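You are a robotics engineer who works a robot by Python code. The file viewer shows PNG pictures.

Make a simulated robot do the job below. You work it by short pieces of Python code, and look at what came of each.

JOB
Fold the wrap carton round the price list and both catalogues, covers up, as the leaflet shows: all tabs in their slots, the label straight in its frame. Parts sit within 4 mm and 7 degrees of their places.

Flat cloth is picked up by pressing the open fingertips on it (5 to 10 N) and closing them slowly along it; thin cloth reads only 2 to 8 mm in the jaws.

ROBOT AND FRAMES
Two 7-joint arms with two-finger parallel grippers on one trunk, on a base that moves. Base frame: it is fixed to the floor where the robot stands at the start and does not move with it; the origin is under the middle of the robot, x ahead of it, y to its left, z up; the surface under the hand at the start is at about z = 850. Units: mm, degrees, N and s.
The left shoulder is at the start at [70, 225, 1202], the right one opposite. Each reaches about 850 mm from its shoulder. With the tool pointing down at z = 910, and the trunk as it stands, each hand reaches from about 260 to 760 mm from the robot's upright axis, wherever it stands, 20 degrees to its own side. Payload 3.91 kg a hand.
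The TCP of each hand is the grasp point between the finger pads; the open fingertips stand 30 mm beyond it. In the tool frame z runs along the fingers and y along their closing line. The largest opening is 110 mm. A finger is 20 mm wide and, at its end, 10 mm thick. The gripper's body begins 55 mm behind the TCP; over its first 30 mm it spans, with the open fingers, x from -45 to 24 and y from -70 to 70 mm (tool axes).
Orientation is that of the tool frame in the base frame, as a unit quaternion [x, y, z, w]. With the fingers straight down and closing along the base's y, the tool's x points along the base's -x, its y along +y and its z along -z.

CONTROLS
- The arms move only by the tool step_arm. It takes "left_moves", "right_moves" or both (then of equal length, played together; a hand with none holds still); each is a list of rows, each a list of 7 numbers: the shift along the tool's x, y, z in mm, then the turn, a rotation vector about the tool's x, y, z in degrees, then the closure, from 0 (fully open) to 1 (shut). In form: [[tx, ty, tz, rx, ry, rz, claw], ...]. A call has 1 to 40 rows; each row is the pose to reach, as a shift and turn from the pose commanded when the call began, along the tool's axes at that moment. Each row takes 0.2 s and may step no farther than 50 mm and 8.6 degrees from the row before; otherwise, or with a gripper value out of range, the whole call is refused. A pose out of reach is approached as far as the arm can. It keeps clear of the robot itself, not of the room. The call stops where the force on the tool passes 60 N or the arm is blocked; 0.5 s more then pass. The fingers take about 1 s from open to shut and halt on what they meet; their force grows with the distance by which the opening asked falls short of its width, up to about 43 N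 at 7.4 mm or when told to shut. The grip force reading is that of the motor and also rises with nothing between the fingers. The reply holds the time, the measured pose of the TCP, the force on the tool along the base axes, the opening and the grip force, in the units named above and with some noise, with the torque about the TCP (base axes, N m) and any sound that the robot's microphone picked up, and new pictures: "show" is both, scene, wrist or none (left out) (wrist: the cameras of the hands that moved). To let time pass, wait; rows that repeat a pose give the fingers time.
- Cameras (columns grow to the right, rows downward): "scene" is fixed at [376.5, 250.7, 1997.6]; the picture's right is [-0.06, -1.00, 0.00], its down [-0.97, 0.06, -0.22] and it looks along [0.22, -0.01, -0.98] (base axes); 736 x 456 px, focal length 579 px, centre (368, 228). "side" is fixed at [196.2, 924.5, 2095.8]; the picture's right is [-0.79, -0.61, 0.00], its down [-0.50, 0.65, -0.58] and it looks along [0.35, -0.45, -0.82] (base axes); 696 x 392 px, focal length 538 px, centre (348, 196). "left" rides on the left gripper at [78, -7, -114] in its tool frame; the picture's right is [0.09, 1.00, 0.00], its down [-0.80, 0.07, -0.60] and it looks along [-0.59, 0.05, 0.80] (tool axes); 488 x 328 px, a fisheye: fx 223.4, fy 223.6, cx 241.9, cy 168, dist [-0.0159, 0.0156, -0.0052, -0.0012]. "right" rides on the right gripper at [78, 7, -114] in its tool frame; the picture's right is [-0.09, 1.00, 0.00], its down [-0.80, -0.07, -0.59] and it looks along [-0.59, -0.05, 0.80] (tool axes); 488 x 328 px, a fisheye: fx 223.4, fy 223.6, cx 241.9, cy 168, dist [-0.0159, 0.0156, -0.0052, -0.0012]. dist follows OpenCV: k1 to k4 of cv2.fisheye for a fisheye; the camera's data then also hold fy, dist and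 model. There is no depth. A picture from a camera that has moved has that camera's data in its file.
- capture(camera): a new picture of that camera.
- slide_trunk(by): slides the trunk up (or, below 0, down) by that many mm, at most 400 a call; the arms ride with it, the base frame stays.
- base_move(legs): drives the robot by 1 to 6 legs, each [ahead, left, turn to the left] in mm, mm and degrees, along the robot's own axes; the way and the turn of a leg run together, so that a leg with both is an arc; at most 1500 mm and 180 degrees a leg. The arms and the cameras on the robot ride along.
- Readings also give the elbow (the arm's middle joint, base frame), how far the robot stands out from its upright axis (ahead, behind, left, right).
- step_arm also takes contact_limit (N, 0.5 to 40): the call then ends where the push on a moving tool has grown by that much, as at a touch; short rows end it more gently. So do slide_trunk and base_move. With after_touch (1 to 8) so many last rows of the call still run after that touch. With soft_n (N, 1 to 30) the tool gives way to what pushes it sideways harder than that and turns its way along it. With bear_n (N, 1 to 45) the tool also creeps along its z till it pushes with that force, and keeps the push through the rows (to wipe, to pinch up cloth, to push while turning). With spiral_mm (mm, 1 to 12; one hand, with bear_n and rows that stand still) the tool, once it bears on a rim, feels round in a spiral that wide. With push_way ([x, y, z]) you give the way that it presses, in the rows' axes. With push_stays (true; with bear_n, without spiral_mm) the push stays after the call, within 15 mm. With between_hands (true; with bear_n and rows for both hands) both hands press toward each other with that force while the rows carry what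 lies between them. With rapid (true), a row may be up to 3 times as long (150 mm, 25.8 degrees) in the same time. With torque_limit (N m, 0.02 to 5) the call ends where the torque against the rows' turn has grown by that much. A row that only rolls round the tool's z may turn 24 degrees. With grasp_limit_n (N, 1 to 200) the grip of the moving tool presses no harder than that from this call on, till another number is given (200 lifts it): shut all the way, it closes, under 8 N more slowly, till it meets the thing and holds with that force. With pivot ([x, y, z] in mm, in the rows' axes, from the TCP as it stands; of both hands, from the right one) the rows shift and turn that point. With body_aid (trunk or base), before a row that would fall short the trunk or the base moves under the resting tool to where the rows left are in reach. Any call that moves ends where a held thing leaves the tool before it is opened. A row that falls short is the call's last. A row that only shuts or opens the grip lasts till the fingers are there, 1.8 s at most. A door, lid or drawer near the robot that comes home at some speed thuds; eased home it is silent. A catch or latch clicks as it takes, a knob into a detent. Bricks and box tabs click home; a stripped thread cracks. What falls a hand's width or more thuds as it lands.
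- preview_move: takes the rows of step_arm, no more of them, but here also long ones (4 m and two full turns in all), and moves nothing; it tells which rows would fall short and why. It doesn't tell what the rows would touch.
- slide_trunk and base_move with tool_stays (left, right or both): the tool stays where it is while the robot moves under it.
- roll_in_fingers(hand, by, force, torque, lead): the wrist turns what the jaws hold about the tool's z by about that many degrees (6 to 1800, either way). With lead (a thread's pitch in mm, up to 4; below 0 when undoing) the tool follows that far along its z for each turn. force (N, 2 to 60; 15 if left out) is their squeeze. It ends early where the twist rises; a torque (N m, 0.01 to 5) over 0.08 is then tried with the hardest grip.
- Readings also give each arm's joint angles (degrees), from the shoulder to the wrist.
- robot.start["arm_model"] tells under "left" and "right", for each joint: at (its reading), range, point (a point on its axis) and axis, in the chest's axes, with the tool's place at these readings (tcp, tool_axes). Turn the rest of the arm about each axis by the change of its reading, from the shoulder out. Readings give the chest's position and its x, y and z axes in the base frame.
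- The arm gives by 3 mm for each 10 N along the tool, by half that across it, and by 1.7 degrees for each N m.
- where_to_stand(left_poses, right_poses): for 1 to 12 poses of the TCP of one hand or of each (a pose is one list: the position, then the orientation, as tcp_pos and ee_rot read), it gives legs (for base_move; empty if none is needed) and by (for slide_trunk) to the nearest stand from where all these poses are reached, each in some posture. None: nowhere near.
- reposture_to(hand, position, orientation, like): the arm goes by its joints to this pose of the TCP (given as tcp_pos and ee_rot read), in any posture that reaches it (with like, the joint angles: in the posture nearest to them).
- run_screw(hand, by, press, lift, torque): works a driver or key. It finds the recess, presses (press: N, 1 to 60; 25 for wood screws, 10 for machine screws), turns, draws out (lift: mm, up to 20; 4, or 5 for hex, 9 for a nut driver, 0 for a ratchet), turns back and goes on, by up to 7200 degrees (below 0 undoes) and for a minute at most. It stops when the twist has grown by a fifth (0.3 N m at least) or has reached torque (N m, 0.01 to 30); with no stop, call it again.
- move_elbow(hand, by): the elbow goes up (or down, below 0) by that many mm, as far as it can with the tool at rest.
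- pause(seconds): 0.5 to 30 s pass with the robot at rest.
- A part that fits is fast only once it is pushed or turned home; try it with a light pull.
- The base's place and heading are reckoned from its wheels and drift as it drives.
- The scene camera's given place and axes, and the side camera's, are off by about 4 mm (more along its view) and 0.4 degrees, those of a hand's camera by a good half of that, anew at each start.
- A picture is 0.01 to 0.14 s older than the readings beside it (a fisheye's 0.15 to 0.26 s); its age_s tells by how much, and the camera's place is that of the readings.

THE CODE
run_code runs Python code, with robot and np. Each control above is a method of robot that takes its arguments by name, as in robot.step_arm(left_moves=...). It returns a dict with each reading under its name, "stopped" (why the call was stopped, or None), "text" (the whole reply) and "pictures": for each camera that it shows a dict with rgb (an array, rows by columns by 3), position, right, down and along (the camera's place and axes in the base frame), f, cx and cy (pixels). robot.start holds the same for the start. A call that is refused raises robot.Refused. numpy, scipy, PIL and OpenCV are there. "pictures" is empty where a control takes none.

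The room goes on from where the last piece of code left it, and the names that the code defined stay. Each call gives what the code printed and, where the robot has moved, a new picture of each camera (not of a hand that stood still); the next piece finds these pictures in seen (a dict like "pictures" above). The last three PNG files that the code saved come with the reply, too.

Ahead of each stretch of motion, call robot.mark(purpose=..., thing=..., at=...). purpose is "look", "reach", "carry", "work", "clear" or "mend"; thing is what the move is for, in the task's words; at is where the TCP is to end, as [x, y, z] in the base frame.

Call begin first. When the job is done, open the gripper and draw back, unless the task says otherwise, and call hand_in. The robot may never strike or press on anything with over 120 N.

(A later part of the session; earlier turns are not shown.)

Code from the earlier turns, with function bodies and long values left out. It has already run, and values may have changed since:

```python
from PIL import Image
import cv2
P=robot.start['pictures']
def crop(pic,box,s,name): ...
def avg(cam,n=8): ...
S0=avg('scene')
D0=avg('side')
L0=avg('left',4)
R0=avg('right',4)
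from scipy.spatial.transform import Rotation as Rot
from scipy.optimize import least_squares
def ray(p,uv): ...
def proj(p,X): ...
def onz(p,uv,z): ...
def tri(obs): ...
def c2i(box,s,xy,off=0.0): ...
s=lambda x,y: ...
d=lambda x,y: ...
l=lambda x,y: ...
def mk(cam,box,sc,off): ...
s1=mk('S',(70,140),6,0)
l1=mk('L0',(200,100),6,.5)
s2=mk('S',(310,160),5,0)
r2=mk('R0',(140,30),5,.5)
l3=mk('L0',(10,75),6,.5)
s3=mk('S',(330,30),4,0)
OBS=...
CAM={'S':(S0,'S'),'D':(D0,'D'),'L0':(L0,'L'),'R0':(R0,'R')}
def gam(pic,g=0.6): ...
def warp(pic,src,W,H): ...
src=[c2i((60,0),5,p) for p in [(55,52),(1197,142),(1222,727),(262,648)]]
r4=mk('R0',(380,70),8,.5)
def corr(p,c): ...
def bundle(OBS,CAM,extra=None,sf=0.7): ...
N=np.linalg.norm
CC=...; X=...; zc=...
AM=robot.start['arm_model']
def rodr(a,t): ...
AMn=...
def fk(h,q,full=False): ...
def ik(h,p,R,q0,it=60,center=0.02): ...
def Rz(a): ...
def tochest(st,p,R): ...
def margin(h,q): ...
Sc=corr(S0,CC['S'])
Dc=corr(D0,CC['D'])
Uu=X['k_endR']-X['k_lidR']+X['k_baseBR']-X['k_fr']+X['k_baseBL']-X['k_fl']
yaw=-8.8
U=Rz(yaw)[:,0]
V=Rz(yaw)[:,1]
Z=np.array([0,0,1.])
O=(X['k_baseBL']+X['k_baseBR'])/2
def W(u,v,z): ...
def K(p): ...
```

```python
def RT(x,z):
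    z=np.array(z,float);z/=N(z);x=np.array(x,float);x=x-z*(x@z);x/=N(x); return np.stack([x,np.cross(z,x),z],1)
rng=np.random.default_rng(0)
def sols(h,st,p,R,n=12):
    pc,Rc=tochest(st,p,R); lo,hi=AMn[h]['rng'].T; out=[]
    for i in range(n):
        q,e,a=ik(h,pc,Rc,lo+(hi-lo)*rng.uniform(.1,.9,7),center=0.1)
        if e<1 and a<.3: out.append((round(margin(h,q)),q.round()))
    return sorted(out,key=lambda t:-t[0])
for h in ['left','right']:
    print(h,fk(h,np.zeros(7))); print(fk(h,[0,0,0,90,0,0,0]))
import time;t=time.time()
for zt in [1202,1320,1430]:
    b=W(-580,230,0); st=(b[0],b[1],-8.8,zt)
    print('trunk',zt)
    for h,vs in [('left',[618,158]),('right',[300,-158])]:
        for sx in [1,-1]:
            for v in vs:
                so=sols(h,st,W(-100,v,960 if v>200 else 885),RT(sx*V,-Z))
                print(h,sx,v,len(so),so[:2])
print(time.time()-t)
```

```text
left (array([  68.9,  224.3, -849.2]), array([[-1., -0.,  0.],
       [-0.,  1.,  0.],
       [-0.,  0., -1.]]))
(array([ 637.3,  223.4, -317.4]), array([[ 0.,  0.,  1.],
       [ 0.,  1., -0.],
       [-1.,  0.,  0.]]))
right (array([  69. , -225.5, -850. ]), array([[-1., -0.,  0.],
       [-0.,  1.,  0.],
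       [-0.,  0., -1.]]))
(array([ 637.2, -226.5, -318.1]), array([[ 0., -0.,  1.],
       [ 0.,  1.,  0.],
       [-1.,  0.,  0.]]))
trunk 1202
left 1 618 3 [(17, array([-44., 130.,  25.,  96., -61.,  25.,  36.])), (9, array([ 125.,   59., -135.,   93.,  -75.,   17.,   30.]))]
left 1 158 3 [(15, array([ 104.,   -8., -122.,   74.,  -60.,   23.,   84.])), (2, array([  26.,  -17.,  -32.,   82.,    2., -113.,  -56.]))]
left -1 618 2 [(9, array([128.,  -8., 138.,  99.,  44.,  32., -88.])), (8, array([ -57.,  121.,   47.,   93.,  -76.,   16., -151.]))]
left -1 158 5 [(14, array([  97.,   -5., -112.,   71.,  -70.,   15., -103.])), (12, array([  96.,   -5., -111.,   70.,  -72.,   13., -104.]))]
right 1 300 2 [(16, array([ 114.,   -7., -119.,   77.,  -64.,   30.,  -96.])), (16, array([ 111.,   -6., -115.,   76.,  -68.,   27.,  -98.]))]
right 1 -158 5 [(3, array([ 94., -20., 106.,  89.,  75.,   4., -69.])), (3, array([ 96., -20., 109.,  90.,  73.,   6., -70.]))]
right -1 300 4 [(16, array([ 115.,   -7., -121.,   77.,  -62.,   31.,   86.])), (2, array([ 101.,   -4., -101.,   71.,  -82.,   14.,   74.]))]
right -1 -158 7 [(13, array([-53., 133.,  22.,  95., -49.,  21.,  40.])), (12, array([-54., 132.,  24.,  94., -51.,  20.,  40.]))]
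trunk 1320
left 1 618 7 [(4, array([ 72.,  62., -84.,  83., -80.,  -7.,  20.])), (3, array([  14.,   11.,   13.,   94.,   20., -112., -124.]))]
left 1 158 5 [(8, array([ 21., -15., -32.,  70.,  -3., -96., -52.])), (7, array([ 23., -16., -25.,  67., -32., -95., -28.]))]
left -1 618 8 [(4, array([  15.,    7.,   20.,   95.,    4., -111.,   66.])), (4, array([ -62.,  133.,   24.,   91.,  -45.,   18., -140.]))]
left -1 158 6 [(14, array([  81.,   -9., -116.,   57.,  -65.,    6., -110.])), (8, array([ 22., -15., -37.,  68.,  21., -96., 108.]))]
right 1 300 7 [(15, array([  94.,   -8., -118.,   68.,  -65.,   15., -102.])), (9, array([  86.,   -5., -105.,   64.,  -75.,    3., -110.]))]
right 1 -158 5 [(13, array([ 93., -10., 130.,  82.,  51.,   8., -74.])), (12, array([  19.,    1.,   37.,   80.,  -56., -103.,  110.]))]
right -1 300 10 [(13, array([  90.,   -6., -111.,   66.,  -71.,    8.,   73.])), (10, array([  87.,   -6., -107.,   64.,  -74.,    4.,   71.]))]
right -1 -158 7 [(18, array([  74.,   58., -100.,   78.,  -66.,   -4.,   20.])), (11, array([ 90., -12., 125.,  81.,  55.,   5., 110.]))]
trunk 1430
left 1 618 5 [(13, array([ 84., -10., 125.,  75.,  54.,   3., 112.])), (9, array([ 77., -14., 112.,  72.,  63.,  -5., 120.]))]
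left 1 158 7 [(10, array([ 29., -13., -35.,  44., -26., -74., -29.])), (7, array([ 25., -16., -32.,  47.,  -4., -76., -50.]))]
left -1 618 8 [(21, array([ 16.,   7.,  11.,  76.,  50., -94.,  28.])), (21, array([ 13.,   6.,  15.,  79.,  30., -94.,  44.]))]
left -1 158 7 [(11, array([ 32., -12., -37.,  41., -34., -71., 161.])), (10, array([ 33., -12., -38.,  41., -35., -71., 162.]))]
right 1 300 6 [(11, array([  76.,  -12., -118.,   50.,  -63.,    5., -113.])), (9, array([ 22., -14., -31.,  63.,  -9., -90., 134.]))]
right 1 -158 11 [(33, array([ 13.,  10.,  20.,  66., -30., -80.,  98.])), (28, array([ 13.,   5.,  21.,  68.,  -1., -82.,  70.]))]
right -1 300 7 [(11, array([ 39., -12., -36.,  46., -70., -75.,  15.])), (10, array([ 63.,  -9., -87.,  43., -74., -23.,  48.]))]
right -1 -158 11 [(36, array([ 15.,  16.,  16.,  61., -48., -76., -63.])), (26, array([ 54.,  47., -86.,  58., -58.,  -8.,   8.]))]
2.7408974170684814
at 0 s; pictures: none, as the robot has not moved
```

```python
from scipy.spatial.transform import Slerp
from scipy.optimize import minimize
def interp(poses,ds=40,da=7):
    out=[]
    for (p0,R0_),(p1,R1_) in zip(poses[:-1],poses[1:]):
        rv=Rot.from_matrix(R1_@R0_.T).as_rotvec(); n=int(max(1,np.ceil(N(p1-p0)/ds),np.ceil(np.degrees(N(rv))/da)))
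        for i in range(1,n+1): out.append((p0+(p1-p0)*i/n,Rot.from_rotvec(rv*i/n).as_matrix()@R0_))
    return out
def ikc(h,pc,Rc,q,n=6):
    for j in range(n): q,e,a=ik(h,pc,Rc,q,center=0.08)
    return q,e,a
def follow(h,st,q,poses,fromq=True):
    P=[tochest(st,p,R) for p,R in poses]
    if fromq: P=[fk(h,q)]+P
    res=[]
    for a_,b_ in zip(P[:-1],P[1:]):
        worst=0
        for pc,Rc in interp([a_,b_]):
            q,e,a=ikc(h,pc,Rc,q,2); worst=max(worst,e,5*a)
        res.append((round(worst),round(margin(h,q)),q.round().astype(int).tolist()))
    return res
q0={h:np.array(robot.start[h+'_joint angles']) for h in ['left','right']}
for zt in [1202,1300]:
  for ub in [-600,-550]:
    for vb in [120,170,220]:
        b=W(ub,vb,0); st=(b[0],b[1],-8.8,zt); print(zt,ub,vb)
        print('  L',follow('left',st,q0['left'],[(W(-77,625,1000),RT(V,-Z)),(W(-110,158,980),RT(V,-Z)),(W(-110,158,882),RT(V,-Z))]))
        print('  R',follow('right',st,q0['right'],[(W(-88,300,1000),RT(V,-Z)),(W(-110,-158,980),RT(V,-Z)),(W(-110,-158,882),RT(V,-Z))]))
```

```text
1202 -600 120
  L [(0, 8, [-45, 139, 9, 72, -52, 45, 22]), (56, 0, [-66, 147, 69, 107, -68, 16, 75]), (80, 0, [-66, 147, 54, 110, -52, 10, 75])]
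  R [(23, 0, [103, -23, -101, 43, -84, 20, -114]), (4, 9, [121, 47, -126, 99, -75, 19, -132]), (0, 15, [104, 48, -121, 95, -69, 8, -134])]
1202 -600 170
  L [(0, 8, [-43, 139, 14, 79, -55, 41, 28]), (83, 0, [-66, 147, 70, 109, -64, 15, 79]), (108, 0, [-66, 147, 57, 112, -50, 9, 78])]
  R [(0, 0, [115, -23, -124, 53, -67, 45, -102]), (0, 6, [122, 53, -127, 96, -78, 17, -141]), (0, 14, [105, 54, -122, 93, -70, 8, -142])]
1202 -600 220
  L [(0, 7, [-43, 140, 19, 85, -57, 37, 34]), (112, 0, [-66, 147, 71, 112, -61, 14, 82]), (138, 0, [-66, 147, 58, 114, -48, 9, 81])]
  R [(0, 11, [116, -12, -121, 65, -67, 38, -102]), (0, 4, [122, 57, -128, 91, -80, 16, -150]), (0, 13, [105, 58, -122, 89, -71, 8, -150])]
1202 -550 120
  L [(0, 14, [-34, 133, 4, 84, -55, 38, 22]), (43, 0, [-66, 147, 71, 114, -70, 15, 81]), (67, 0, [-66, 147, 55, 116, -53, 8, 80])]
  R [(9, 0, [106, -23, -101, 51, -84, 22, -105]), (0, 6, [124, 55, -125, 111, -78, 15, -128]), (0, 13, [105, 56, -120, 107, -71, 3, -130])]
1202 -550 170
  L [(0, 14, [-33, 133, 9, 92, -57, 35, 28]), (71, 0, [-66, 147, 72, 116, -66, 15, 84]), (96, 0, [-66, 147, 57, 118, -51, 8, 83])]
  R [(0, 6, [118, -17, -117, 69, -67, 37, -93]), (0, 3, [124, 62, -125, 108, -81, 13, -137]), (0, 12, [105, 62, -120, 105, -72, 3, -139])]
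1202 -550 220
  L [(0, 13, [-33, 134, 14, 97, -58, 32, 36]), (101, 0, [-66, 147, 73, 117, -62, 14, 87]), (127, 0, [-66, 147, 59, 119, -49, 7, 85])]
  R [(0, 16, [119, -7, -116, 80, -66, 33, -93]), (0, 0, [125, 67, -126, 103, -84, 12, -147]), (0, 10, [105, 68, -120, 100, -74, 3, -148])]
1300 -600 120
  L [(0, 8, [-58, 137, 11, 70, -41, 39, 29]), (80, 0, [-66, 147, 54, 110, -52, 10, 75]), (125, 0, [-66, 147, 42, 112, -38, 5, 74])]
  R [(23, 0, [85, -23, -90, 36, -84, -4, -121]), (5, 14, [103, 48, -120, 95, -70, 7, -134]), (0, 22, [87, 45, -116, 86, -62, 0, -139])]
1300 -600 170
  L [(0, 9, [-56, 138, 15, 78, -44, 34, 33]), (108, 0, [-66, 147, 57, 112, -50, 9, 78]), (153, 0, [-66, 147, 44, 114, -38, 4, 76])]
  R [(0, 0, [96, -23, -116, 43, -75, 24, -112]), (0, 13, [103, 54, -120, 92, -71, 7, -142]), (0, 22, [87, 51, -117, 84, -62, 1, -146])]
1300 -600 220
  L [(0, 8, [-56, 139, 20, 83, -46, 30, 39]), (138, 0, [-66, 147, 58, 114, -48, 9, 81]), (182, 0, [-66, 147, 47, 115, -37, 4, 78])]
  R [(0, 11, [102, -12, -119, 61, -67, 25, -105]), (0, 12, [103, 59, -120, 88, -72, 7, -151]), (0, 19, [88, 55, -117, 80, -61, 3, -153])]
1300 -550 120
  L [(0, 17, [-48, 130, 7, 83, -44, 31, 26]), (67, 0, [-66, 147, 55, 116, -53, 8, 80]), (112, 0, [-66, 147, 41, 117, -39, 2, 77])]
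  R [(9, 0, [87, -23, -95, 46, -84, 1, -111]), (0, 12, [104, 56, -119, 107, -72, 2, -130]), (0, 21, [86, 53, -115, 98, -63, -6, -136])]
1300 -550 170
  L [(0, 16, [-47, 131, 11, 90, -46, 27, 32]), (96, 0, [-66, 147, 57, 118, -51, 8, 83]), (141, 0, [-66, 147, 44, 119, -38, 2, 79])]
  R [(0, 6, [102, -17, -117, 64, -67, 24, -96]), (0, 11, [103, 63, -118, 104, -73, 2, -139]), (0, 21, [86, 59, -114, 96, -63, -5, -144])]
1300 -550 220
  L [(0, 14, [-48, 133, 16, 96, -47, 24, 39]), (127, 0, [-66, 147, 59, 119, -49, 7, 85]), (171, 0, [-66, 147, 47, 120, -37, 2, 81])]
  R [(0, 16, [104, -7, -116, 76, -66, 20, -95]), (0, 9, [103, 68, -117, 100, -75, 2, -149]), (0, 20, [85, 64, -114, 92, -62, -3, -152])]
at 0 s; pictures: none, as the robot has not moved
```

```python
ST=dict(robot.start)
def upd(r,v=True):
    ST.update({k:x for k,x in r.items() if k not in('pictures',)})
    if v: print(r['text'])
    return r
def pose(h): return np.array(ST[h+'_tcp_pos'],float),Rot.from_quat(ST[h+'_ee_rot']).as_matrix()
b=W(-550,230,0); st=(b[0],b[1],-8.8,1302)
print(follow('left',st,np.array([104,60,-120,98,-72,5,30.]),[(W(-77,625,1010),RT(V,-Z)),(W(-77,625,960),RT(V,-Z)),(W(-110,158,980),RT(V,-Z)),(W(-110,158,882),RT(V,-Z))]))
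dxy=b[:2]-[4.7,2.0]; a=np.radians(-8.8)
leg=(Rz(4.4)[:2,:2]@dxy)*(a/2)/np.sin(a/2)
print(b,leg)
robot.mark(purpose='reach',thing='price list',at=W(-77,625,1010).round().tolist())
r=upd(robot.slide_trunk(by=100),False)
r=upd(robot.base_move(legs=[[float(leg[0]),float(leg[1]),-8.8]]))
```

```text
[(0, 6, [104, 65, -115, 91, -78, 6, 26]), (0, 11, [95, 64, -112, 88, -73, 3, 25]), (0, 14, [98, -3, -111, 81, -70, 11, 85]), (0, 18, [84, -5, -114, 71, -66, 2, 78])]
[154.4 445.1   0. ] [115.4 453.7]
time_s: 5.5
left_tcp_pos: [594.1, 774.8, 1201.7]
left_ee_rot: [0.078, 0.997, 0.0, -0.001]
left_force: [-0.5, 0.3, -0.2]
left_wrist_torque: [-0.01, 0.0, -0.02]
left_finger_gap: 110.1
left_grasp_force: 0.1
left_joint angles: [-4.3, 123.8, 11.9, 108.6, -84.0, 33.8, 115.4]
left_elbow: [315.0, 871.2, 1469.4]
right_tcp_pos: [575.7, 340.4, 1255.3]
right_ee_rot: [0.078, 0.997, -0.001, -0.001]
right_force: [-0.7, 0.4, -0.2]
right_wrist_torque: [-0.02, 0.01, 0.03]
right_finger_gap: 110.1
right_grasp_force: 0.0
right_joint angles: [158.0, 3.0, -134.6, 99.7, -38.4, 60.9, -172.1]
right_elbow: [294.6, 165.4, 1575.1]
trunk travel left (down, up): [-797.0, 143.0]
robot x, y, heading: [140.2, 422.6, -8.8]
stands out: [488.0, 265.0, 554.0, 292.0]
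chest position: [144.2, 423.3, 1302.4]
chest axes: [[0.9878, -0.1556, -0.0032], [0.1556, 0.9878, -0.0022], [0.0035, 0.0017, 1.0]]
at 6 s; pictures: scene, right, left, side
```

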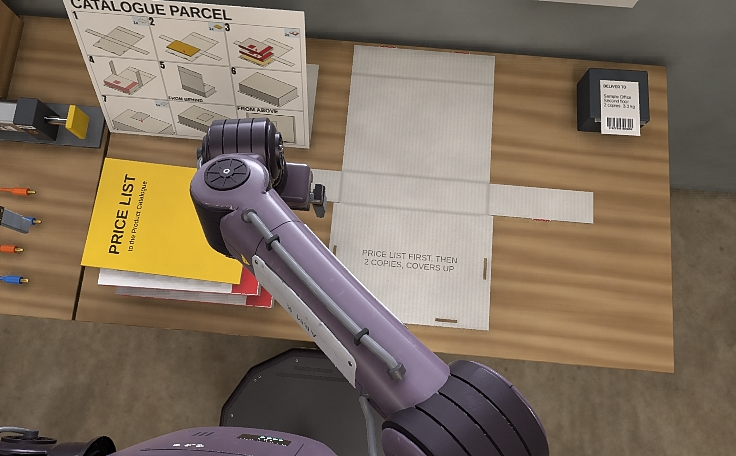

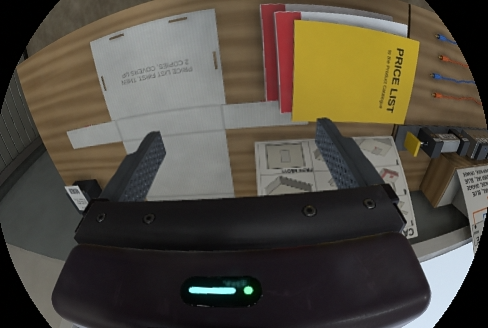

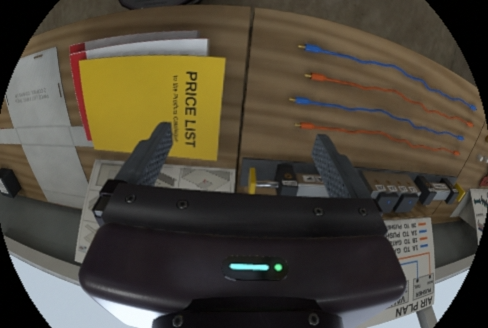

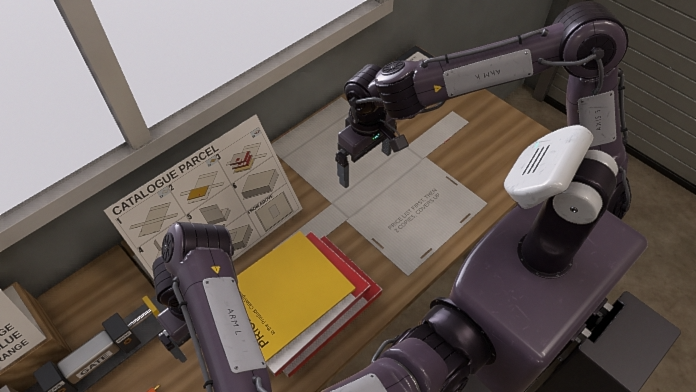

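```python
from scipy.ndimage import map_coordinates
S1=avg('scene',4);D1=avg('side',4);L1=avg('left',4);R1=avg('right',4)
def samp(img,uv,off):
    return np.stack([map_coordinates(img[...,c].astype(float),[uv[...,1]-off,uv[...,0]-off],order=1,mode='nearest') for c in range(3)],-1)
def cls(c):
    r,g,b=c; m=max(r,g,b)+1e-6
    if m<55: return 'k'
    if (m-min(r,g,b))/m<0.17: return 'w' if m>95 else 'k'
    if r==max(c) and g/r<0.5: return 'r'
    if r>=g and b/m<0.38 and g/r>0.72: return 'y'
    if r>g>b: return 't'
    return 'k'
def edge_pts(p,A,B,inside,want,n=14,sr=4.0):
    off=0 if p.get('model')=='fisheye' else 0.5; out=[]; H,Wd=p['rgb'].shape[:2]
    for t in np.linspace(.06,.94,n):
        Q=A+(B-A)*t; a=proj(p,Q); tg=proj(p,Q+(B-A)/N(B-A))-a; tg/=N(tg); nn=np.array([-tg[1],tg[0]])
        if (proj(p,Q+(inside-Q)/N(inside-Q))-a)@nn>0: nn=-nn
        if not(6<a[0]<Wd-6 and 6<a[1]<H-6): continue
        ss=np.arange(-sr-3,sr+3.01,.25)
        pr=np.mean([samp(p['rgb'],a+ss[:,None]*nn+k*tg,off) for k in np.linspace(-2,2,9)],0)
        g=N(pr[4:]-pr[:-4],axis=1); sg=ss[2:-2]; g[np.abs(sg)>sr]=0; i=np.argmax(g)+2
        if g.max()<10: continue
        ci=pr[i-11:i-8].mean(0); co=pr[i+9:i+12].mean(0)
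        if want and not(cls(ci) in want[0] and cls(co) in want[1]): continue
        fr=(pr[i-9:i+10]-co)@(ci-co)/N(ci-co)**2
        j=[k for k in range(18) if fr[k]>=.5>fr[k+1]]
        if len(j)!=1: continue
        j=j[0]; s0=ss[i-9+j]+.25*(fr[j]-.5)/(fr[j]-fr[j+1])
        out.append(a+s0*nn)
    return out
def rays(p,uv):
    uv=np.atleast_2d(uv)
    if p.get('model')=='fisheye':
        xd=(uv[:,0]-p['cx'])/p['f']; yd=(uv[:,1]-p['cy'])/p['fy']; rd=np.hypot(xd,yd); th=rd.copy(); k=p['dist']
        for i in range(5): th-=(th*(1+k[0]*th**2+k[1]*th**4+k[2]*th**6+k[3]*th**8)-rd)/(1+3*k[0]*th**2+5*k[1]*th**4+7*k[2]*th**6+9*k[3]*th**8)
        s=np.sin(th)/rd; d=np.stack([xd*s,yd*s,np.cos(th)],1)
    else:
        d=np.stack([(uv[:,0]-p['cx'])/p['f'],(uv[:,1]-p['cy'])/p['f'],np.ones(len(uv))],1); d/=N(d,axis=1)[:,None]
    return d@np.stack([p['right'],p['down'],p['along']])
def eres(p,A,B,ins,uv):
    nn=np.cross(A-p['position'],B-p['position']); nn/=N(nn)
    if (ins-p['position'])@nn>0: nn=-nn
    return rays(p,np.array(uv))@nn*p['f']
def frame(u,v,a): 
    return lambda x,y,z: W(u+x*np.cos(np.radians(a))-y*np.sin(np.radians(a)),v+x*np.sin(np.radians(a))+y*np.cos(np.radians(a)),z)
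def rect(u,v,a,z,hu=105,hv=148.5):
    F=frame(u,v,a); c=F(0,0,z)
    return dict(f=(F(-hu,-hv,z),F(-hu,hv,z),c),b=(F(hu,-hv,z),F(hu,hv,z),c),l=(F(-hu,hv,z),F(hu,hv,z),c),r=(F(-hu,-hv,z),F(hu,-hv,z),c))
def carton(u,v,a,z,d):
    F=frame(u,v,a); uf,vb,w0,w1,wl,vl,ue=d; E={}
    E['f']=(F(uf,-vb,z),F(uf,vb,z),F(-100,0,z)); E['e']=(F(ue,-vl,z),F(ue,vl,z),F(200,0,z))
    for s_,n in[(1,'L'),(-1,'R')]:
        E['s'+n]=(F(uf,s_*vb,z),F(0,s_*vb,z),F(-100,0,z)); E['l'+n]=(F(w1,s_*vl,z),F(ue,s_*vl,z),F(200,0,z)); c=F(35,s_*260,z)
        E['w0'+n]=(F(w0,s_*vb,z),F(w0,s_*wl,z),c);E['w1'+n]=(F(w1,s_*vb,z),F(w1,s_*wl,z),c);E['we'+n]=(F(w0,s_*wl,z),F(w1,s_*wl,z),c)
    return E
def drift(p,d,c):
    # reading frame -> true frame
    q=dict(p); A=Rz(d[2]); c=np.array([c[0],c[1],0.]); q['position']=A@(p['position']-c)+c+[d[0],d[1],0]
    for k in['right','down','along']: q[k]=A@p[k]
    return q
def overlay(p,segs,name,box=None,s=3,pts=()):
    from PIL import ImageDraw
    H,Wd=p['rgb'].shape[:2]; box=box or (0,0,Wd,H); im=Image.fromarray(p['rgb']).crop(box); im=im.resize((int(im.width*s),int(im.height*s)),Image.BICUBIC); dr=ImageDraw.Draw(im)
    off=0.5 if p.get('model')=='fisheye' else 0
    for e in segs:
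        uv=(proj(p,np.linspace(e[0],e[1],20))+off-box[:2])*s; dr.line([tuple(x) for x in uv],fill=(0,255,255),width=1)
    for uv in pts:
        x,y=(np.array(uv)+off-box[:2])*s; dr.ellipse([x-2,y-2,x+2,y+2],fill=(255,0,255))
    im.save(name)
KD=np.array([-231.4,164.2,2.2,68.5,368,154.3,359.2]); KP=np.array([0,0,0,851.1]); PL=np.array([-82.1,459,-2.0,938.4])
def model(KP,KD,PL):
    E={('k',n):e for n,e in carton(*KP,KD).items()}; E.update({('p',n):e for n,e in rect(*PL).items()}); return E
BC={0:(4.7,2.0),1:(140.2,422.6)}
VIEWS=[dict(p=S0,g='S',b=None),dict(p=D0,g='D',b=None),dict(p=D1,g='D',b=None),dict(p=L0,g='L',b=0),dict(p=R0,g='R',b=0),dict(p=L1,g='L',b=1),dict(p=R1,g='R',b=1)]
DR={0:np.zeros(3),1:np.zeros(3)}
def vcam(v,CC,DR):
    p=corr(v['p'],CC[v['g']]); return p if v['b'] is None else drift(p,DR[v['b']],BC[v['b']])
E=model(KP,KD,PL)
for v in VIEWS:
    p=vcam(v,CC,DR); v['e']={k:edge_pts(p,*e,('w','t') if k[0]=='k' else ('y','wrt')) for k,e in E.items()}
    print(v['g'],{k[0]+k[1]:len(x) for k,x in v['e'].items() if x})
for v,n in zip([VIEWS[5],VIEWS[6],VIEWS[2]],'abc'):
    overlay(vcam(v,CC,DR),E.values(),n+'.png',box=(0,0,440,240) if n!='c' else (180,80,520,392),s=3.4,pts=sum(v['e'].values(),[]))
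```

```text
S {'kf': 14, 'ke': 12, 'ksL': 14, 'klL': 14, 'kw0L': 8, 'kw1L': 14, 'kweL': 4, 'ksR': 14, 'klR': 14, 'kw0R': 14, 'kw1R': 14, 'kweR': 14, 'pf': 14, 'pb': 14, 'pl': 14, 'pr': 14}
D {'kf': 2, 'ke': 1, 'ksL': 11, 'klL': 10, 'kw0L': 5, 'kw1L': 7, 'ksR': 6, 'klR': 14, 'kw0R': 14, 'kw1R': 14, 'kweR': 13, 'pf': 14, 'pb': 13, 'pl': 14, 'pr': 14}
D {'kf': 12, 'ke': 1, 'ksL': 13, 'klL': 10, 'kw0L': 5, 'kw1L': 7, 'ksR': 14, 'kw0R': 14, 'kw1R': 14, 'kweR': 13, 'pf': 12, 'pb': 9, 'pr': 14}
L {'kf': 14, 'ksL': 12, 'ksR': 12, 'klR': 11, 'kw0R': 14, 'kw1R': 14, 'kweR': 13, 'pf': 7, 'pl': 3, 'pr': 3}
R {'kf': 12, 'ksL': 11, 'kw0L': 9, 'kw1L': 6, 'kweL': 3, 'ksR': 13, 'klR': 3, 'kw0R': 12, 'kw1R': 14, 'pf': 7, 'pb': 8, 'pl': 4, 'pr': 14}
L {'kf': 7, 'ksL': 14, 'klL': 6, 'kw0L': 2, 'kw1L': 2, 'ksR': 6, 'klR': 14, 'kw0R': 4, 'kw1R': 10, 'pf': 13, 'pb': 9, 'pr': 2}
R {'kf': 11, 'kw0L': 5, 'kw1L': 10, 'klR': 1, 'kw0R': 13, 'kw1R': 14, 'kweR': 12, 'pf': 13, 'pb': 11, 'pl': 13}
at 6 s; pictures: a.png, b.png, c.png
```

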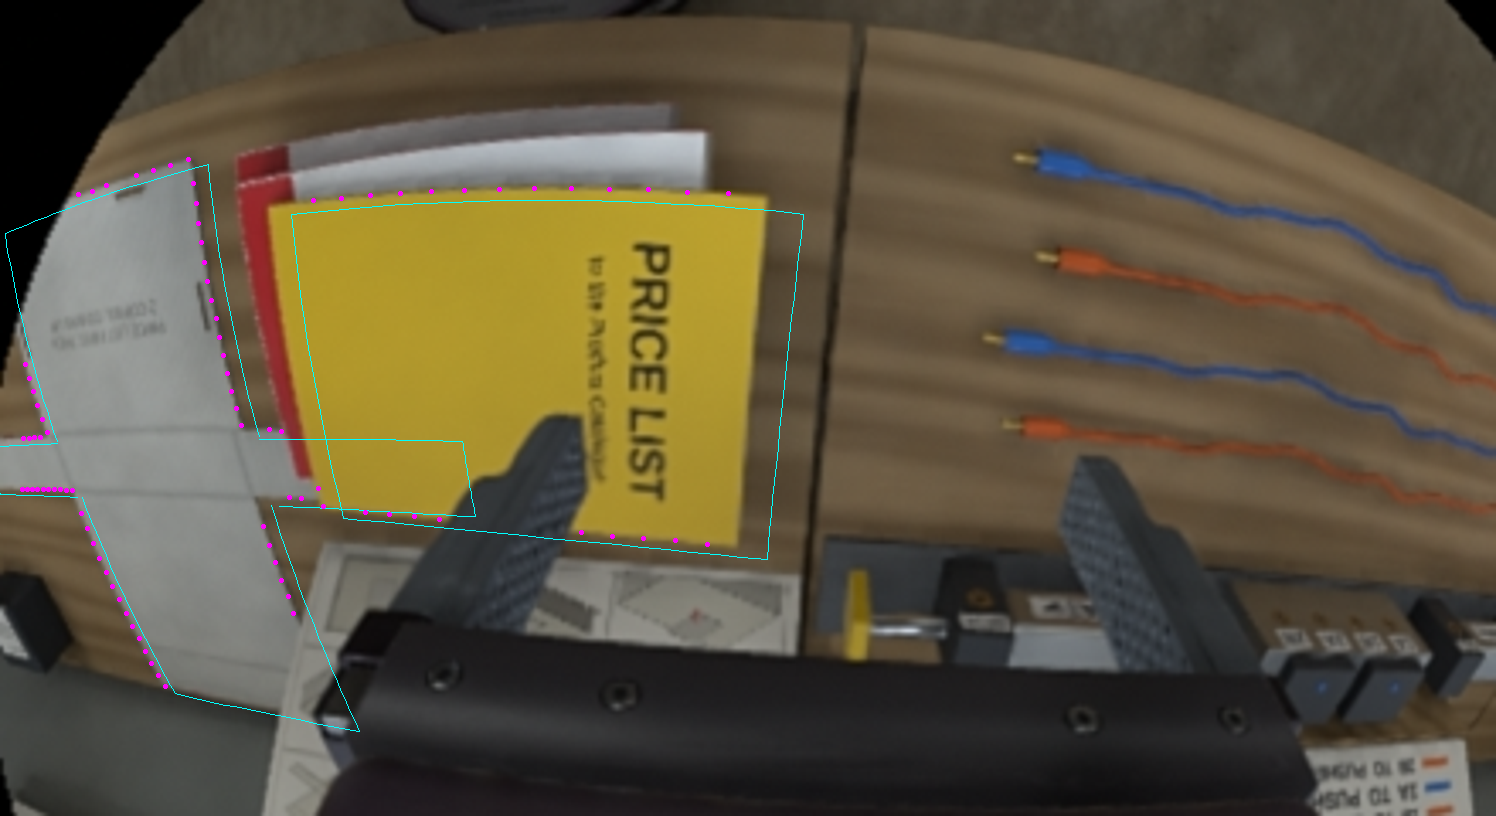

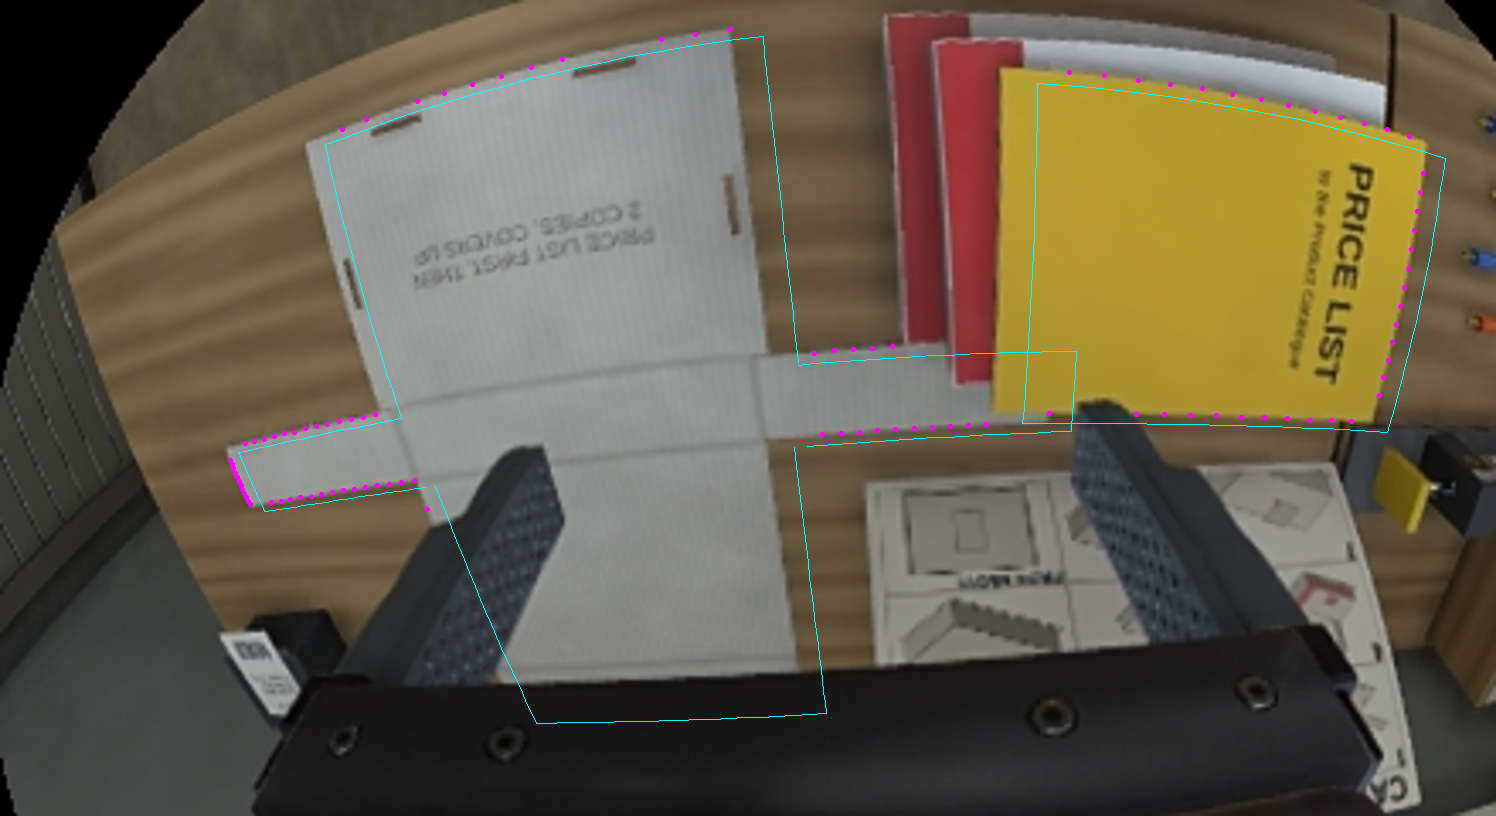

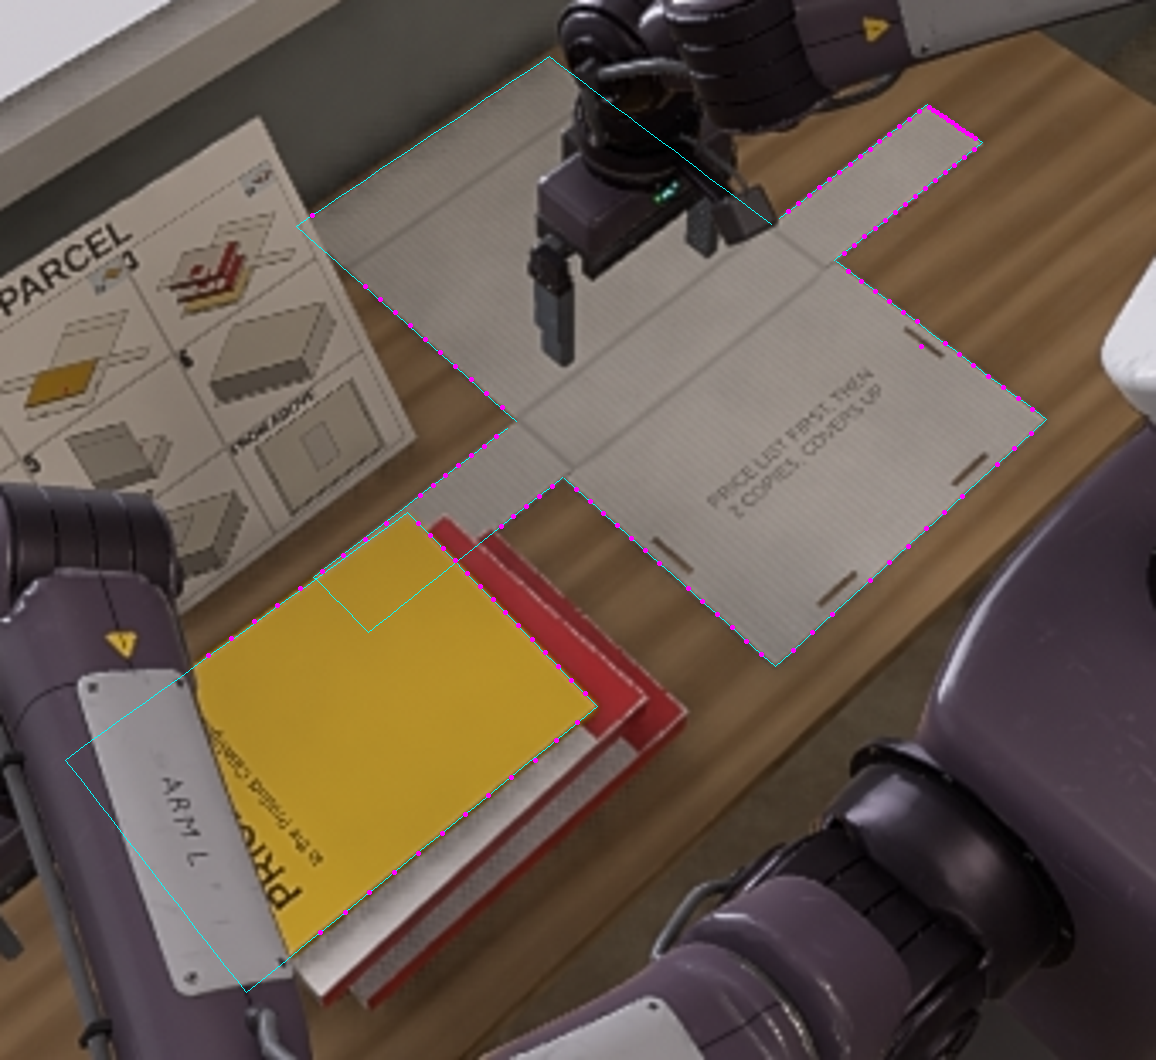

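```python
DR[1]=np.array([10,20,0.])
def fitall(it=2):
    global CC,DR,KP,KD,PL
    ck='SDLR'; hv=[v for v in VIEWS if v['b'] is not None]; nb=len(DR)-1
    for _ in range(it):
        E=model(KP,KD,PL)
        for v in VIEWS:
            p=vcam(v,CC,DR); v['e']={k:edge_pts(p,*e,('w','t') if k[0]=='k' else ('y','wrt'),sr=v.get('sr',3)) for k,e in E.items() if k[0] not in v.get('skip',()) and k not in v.get('skip',())}
        def un(x):
            C={k:x[9*i:9*i+9] for i,k in enumerate(ck)}; D={0:np.zeros(3)}
            for j in range(nb): D[j+1]=x[55+3*j:58+3*j]
            return C,D,x[36:40],x[40:47],x[47:51],x[51:55],x[55+3*nb:].reshape(-1,6)
        def f(x):
            C,D,kp,kd,pl,bias,nz=un(x); E=model(kp,kd,pl); r=[]; j=0
            for v in VIEWS:
                p=vcam(v,C,D)
                if v['b'] is not None: p=corr(p,nz[j]); r.append(nz[j]/np.array([.4,.4,.4,.08,.08,.08])); j+=1
                for k,uv in v['e'].items():
                    if uv:
                        e=(eres(p,*E[k],uv)-bias[ck.index(v['g'])])/.4; r.append(np.sign(e)*np.sqrt(np.log1p(e*e)))
            for k in ck: r.append(C[k]/(np.array([3,3,5,.3,.3,.3,.5,.5,.5]) if k in 'SD' else np.array([2,2,2.5,.25,.25,.25,.7,1,1])))
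            r.append(bias/.2)
            return np.concatenate(r)
        x0=np.concatenate([CC[k] for k in ck]+[KP,KD,PL,np.zeros(4)]+[DR[j+1] for j in range(nb)]+[np.zeros(6*len(hv))])
        o=least_squares(f,x0,max_nfev=25); CC,DR,KP,KD,PL,bias,nz=un(o.x)
    print('cost',o.cost,len(o.fun))
    for k in CC: print(k,np.round(CC[k],2).tolist())
    for n,a in dict(KP=KP,KD=KD,PL=PL,bias=bias,nz=nz,DR=np.array(list(DR.values()))).items(): print(n,np.round(a,2).tolist())
t=time.time();fitall();print(time.time()-t)
E=model(KP,KD,PL)
for v,n in zip([VIEWS[5],VIEWS[6]],'ab'):
    overlay(vcam(v,CC,DR),E.values(),n+'.png',box=(0,0,440,240),s=3.4,pts=sum(v['e'].values(),[]))
crop(R1,(250,130,410,210),8,'c.png')
```

```text
cost 46.253779158114 754
S [1.91, -0.96, -2.76, -0.26, 0.21, 0.22, -0.07, -0.18, -0.07]
D [0.67, -0.63, 1.51, 0.19, 0.21, 0.12, -0.0, -0.05, 0.01]
L [-1.96, -0.29, -5.05, -0.13, -0.1, 0.05, -0.09, -0.04, -0.19]
R [3.61, -0.62, 4.95, -0.13, 0.0, -0.21, 0.29, -0.14, 0.25]
KP [4986.85, 0.72, 0.02, 853.11]
KD [-5219.51, 153.16, -4986.67, -3685.86, 366.7, 153.0, -3396.94]
PL [-83.51, 457.59, -1.97, 939.51]
bias [0.06, 0.09, -0.04, -0.02]
nz [[0.05, -0.03, 0.04, -0.0, 0.03, 0.01], [-0.0, -0.03, 0.03, 0.0, 0.02, -0.01], [-0.13, 0.02, -0.17, -0.01, -0.04, -0.0], [0.15, 0.01, 0.09, -0.02, -0.02, -0.01]]
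DR [[0.0, 0.0, 0.0], [10.35, 16.6, 0.06]]
28.454031229019165
at 6 s; pictures: a.png, b.png, c.png
```

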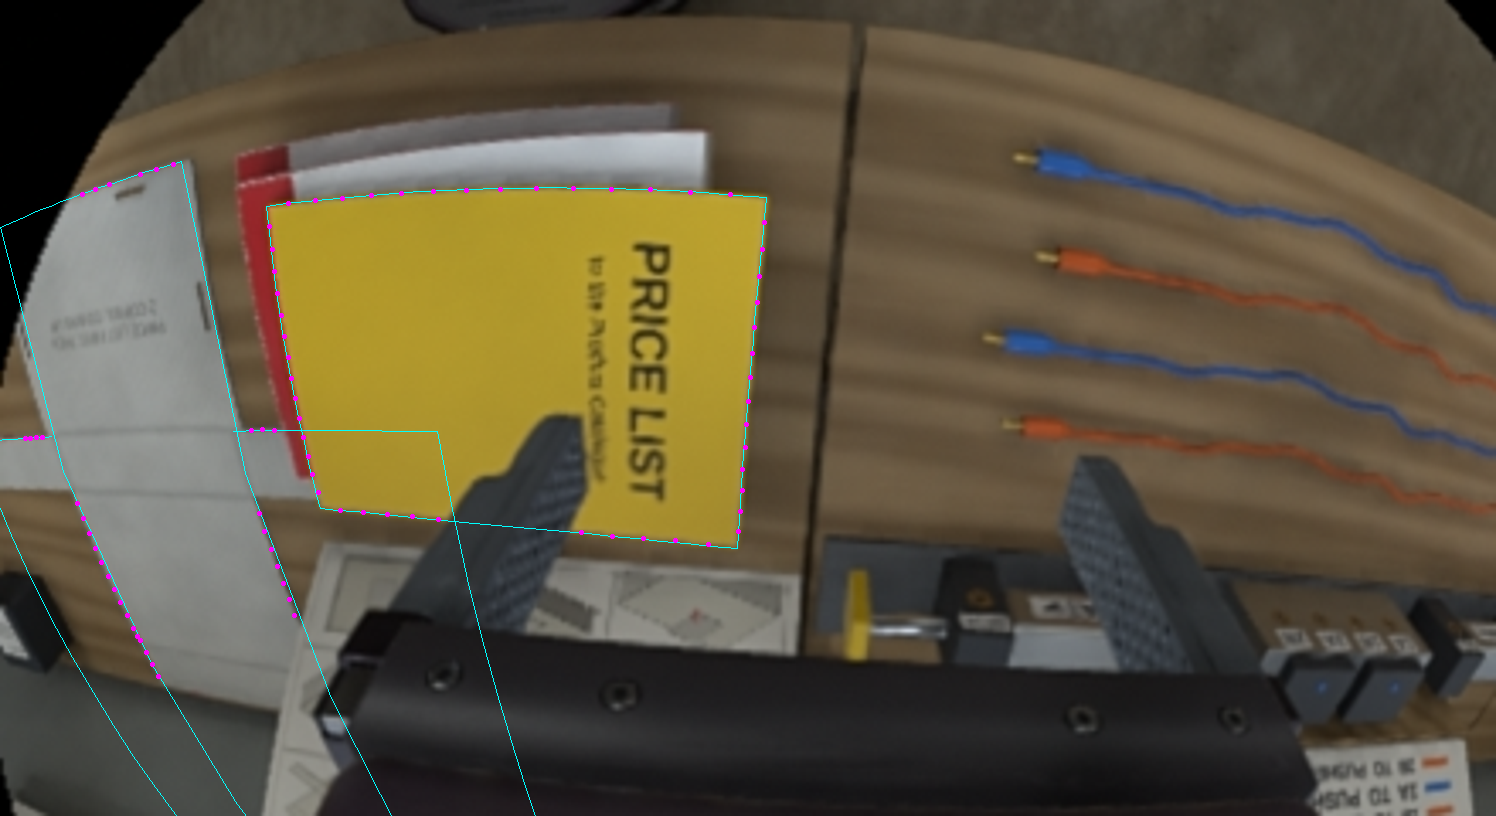

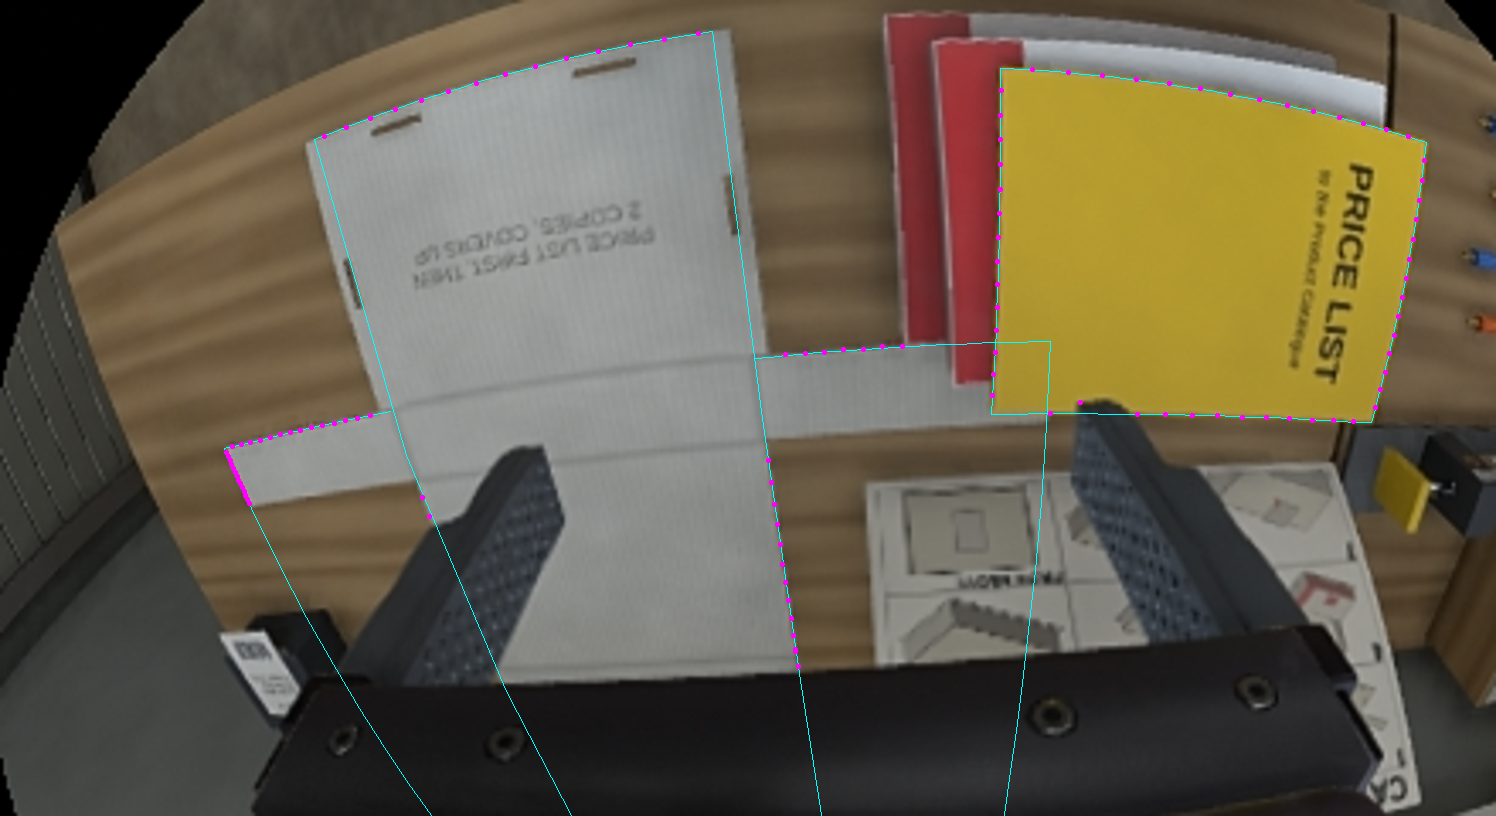

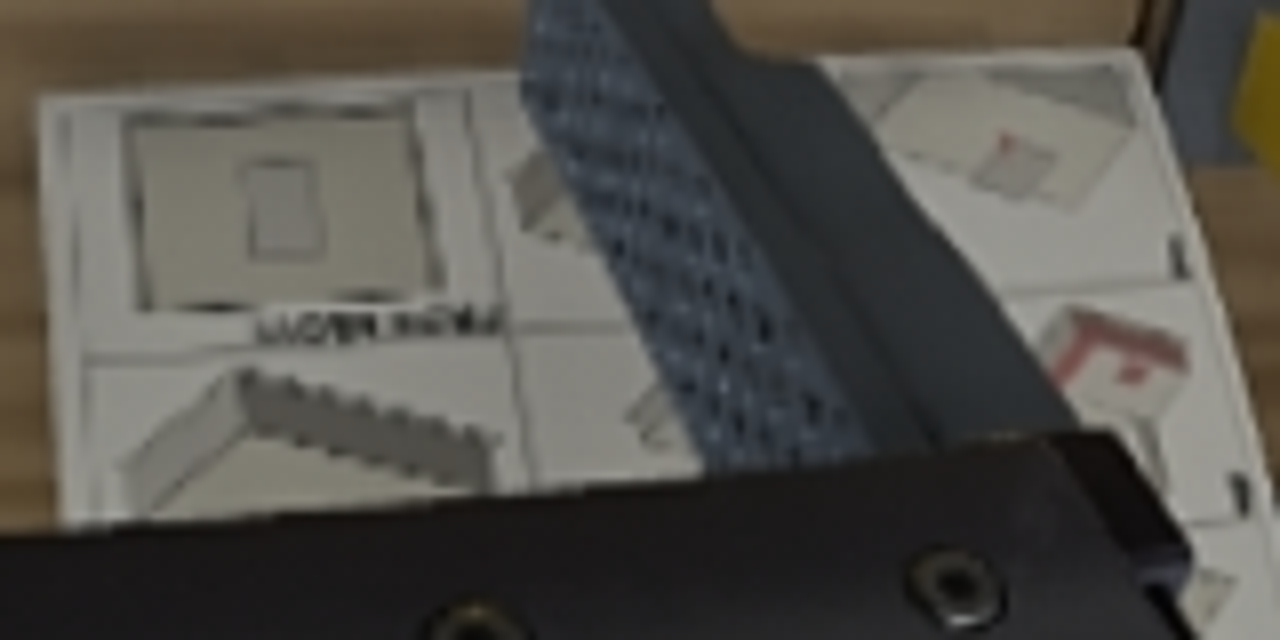

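```python
def toolcam(p,h,rd):
    P0=np.array(rd[h+'_tcp_pos']);Rr=Rot.from_quat(rd[h+'_ee_rot']).as_matrix(); q=dict(p); q['position']=Rr.T@(p['position']-P0)
    for k in['right','down','along']: q[k]=Rr.T@p[k]
    return q
TC={'L':toolcam(P['left'],'left',robot.start),'R':toolcam(P['right'],'right',robot.start)}
print(TC['L']['position'],TC['R']['position'],toolcam(L1,'left',ST)['position'],toolcam(R1,'right',ST)['position'])
r5=mk('R0',(290,105),9,.5)
FT={'R':[((10,55,30),r5(241,122)[1]),((-10,55,30),r5(226,320)[1]),((10,-55,30),r2(99,505)[1]),((-10,-55,30),r2(131,610)[1])],
    'L':[((10,55,30),l1(703,205)[1]),((-10,55,30),l1(668,320)[1]),((10,-55,30),l3(970,284)[1]),((-10,-55,30),l3(982,410)[1])]}
for g in 'LR':
    for X_,uv in FT[g]: print(g,X_,np.array(uv),proj(TC[g],X_),proj(corr(TC[g],CC[g]),X_))
def fitall(it=2):
    global CC,DR,KP,KD,PL,BIAS
    ck='SDLR'; hv=[v for v in VIEWS if v['b'] is not None]; nb=len(DR)-1
    for _ in range(it):
        E=model(KP,KD,PL)
        for v in VIEWS:
            p=vcam(v,CC,DR); v['e']={k:edge_pts(p,*e,('w','t') if k[0]=='k' else ('y','wrt'),sr=v.get('sr',3)) for k,e in E.items() if k[0] not in v.get('skip',()) and k not in v.get('skip',())}
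        def un(x):
            C={k:x[9*i:9*i+9] for i,k in enumerate(ck)}; D={0:np.zeros(3)}
            for j in range(nb): D[j+1]=x[55+3*j:58+3*j]
            return C,D,x[36:40],x[40:47],x[47:51],x[51:55],x[55+3*nb:].reshape(-1,6)
        def f(x):
            C,D,kp,kd,pl,bias,nz=un(x); E=model(kp,kd,pl); r=[[(kd[2]-2)/.05]]; j=0
            for v in VIEWS:
                p=vcam(v,C,D)
                if v['b'] is not None: p=corr(p,nz[j]); r.append(nz[j]/np.array([1,1,1,.15,.15,.15])); j+=1
                for k,uv in v['e'].items():
                    if uv:
                        e=(eres(p,*E[k],uv)-bias[ck.index(v['g'])])/.4; r.append(np.sign(e)*np.sqrt(np.log1p(e*e)))
            for k in ck: r.append(C[k]/(np.array([3,3,5,.3,.3,.3,.5,.5,.5]) if k in 'SD' else np.array([2,2,2.5,.25,.25,.25,.7,1,1])))
            for g in 'LR':
                p=corr(TC[g],C[g])
                for X_,uv in FT[g]: r.append((proj(p,X_)-uv)/.7)
            r.append(bias/.2)
            return np.concatenate(r)
        x0=np.concatenate([CC[k] for k in ck]+[KP,KD,PL,np.zeros(4)]+[DR[j+1] for j in range(nb)]+[np.zeros(6*len(hv))])
        o=least_squares(f,x0,max_nfev=15); CC,DR,KP,KD,PL,bias,nz=un(o.x)
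    BIAS=dict(zip(ck,bias))
    print('cost',o.cost,len(o.fun))
    for k in CC: print(k,np.round(CC[k],2).tolist())
    for v,z in zip(hv,nz):
        p=vcam(v,CC,DR); v['nz']=z; print(v['g'],'own shift uvz',K(corr(p,z)['position'])-K(p['position']),z[3:].round(2).tolist())
    for n,a in dict(KP=KP,KD=KD,PL=PL,bias=bias,DR=np.array(list(DR.values()))).items(): print(n,np.round(a,2).tolist())
KD=np.array([-231.4,164.2,2.,68.5,367,153.5,359.2]); KP=np.array([-1.5,0.5,0,853.])
fitall()
```

```text
[  78.5   -7.4 -114.6] [  77.5    5.9 -114.7] [  77.3   -5.4 -113.2] [  77.5    7.  -115.2]
L (10, 55, 30) [316.7 133.7] [316.3 132.7] [316.8 133.5]
L (-10, 55, 30) [310.8 152.8] [310.  154.8] [310.7 154.8]
L (10, -55, 30) [171.2 121.8] [168.5 121. ] [173.4 122. ]
L (-10, -55, 30) [173.2 142.8] [170.5 144.4] [175.1 144.8]
R (10, 55, 30) [316.3 118.1] [316.8 119.2] [314.6 118.3]
R (-10, 55, 30) [314.6 140.1] [314.8 142.8] [312.6 142.7]
R (10, -55, 30) [159.3 130.5] [168.6 131. ] [161.7 130.3]
R (-10, -55, 30) [165.7 151.5] [174.9 153.3] [168.4 153.2]
cost 75.21214058792822 1086
S [1.75, -2.23, -1.35, -0.26, 0.15, 0.21, 0.12, -0.15, -0.07]
D [0.25, 0.09, 2.85, 0.17, 0.14, 0.13, 0.08, -0.0, -0.01]
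L [-1.22, 0.13, -3.03, -0.15, -0.07, 0.03, 0.1, -0.08, -0.16]
R [3.64, -0.39, 8.63, -0.13, 0.1, -0.19, 0.31, -0.01, 0.18]
L own shift uvz [-0.2 -0.1 -0.1] [-0.0, 0.02, 0.01]
R own shift uvz [-0.1  0.3 -0.2] [0.03, 0.07, -0.05]
L own shift uvz [-0.  -0.6  0.2] [-0.02, -0.07, -0.0]
R own shift uvz [0.  0.6 0. ] [-0.04, -0.03, -0.05]
KP [-0.02, 1.02, 0.02, 850.58]
KD [-230.71, 163.35, 2.0, 67.83, 366.32, 152.85, 357.02]
PL [-81.83, 459.03, -1.96, 937.19]
bias [0.08, 0.07, -0.04, -0.02]
DR [[0.0, 0.0, 0.0], [9.74, 18.02, 0.02]]
at 6 s; pictures: none, as the robot has not moved
```

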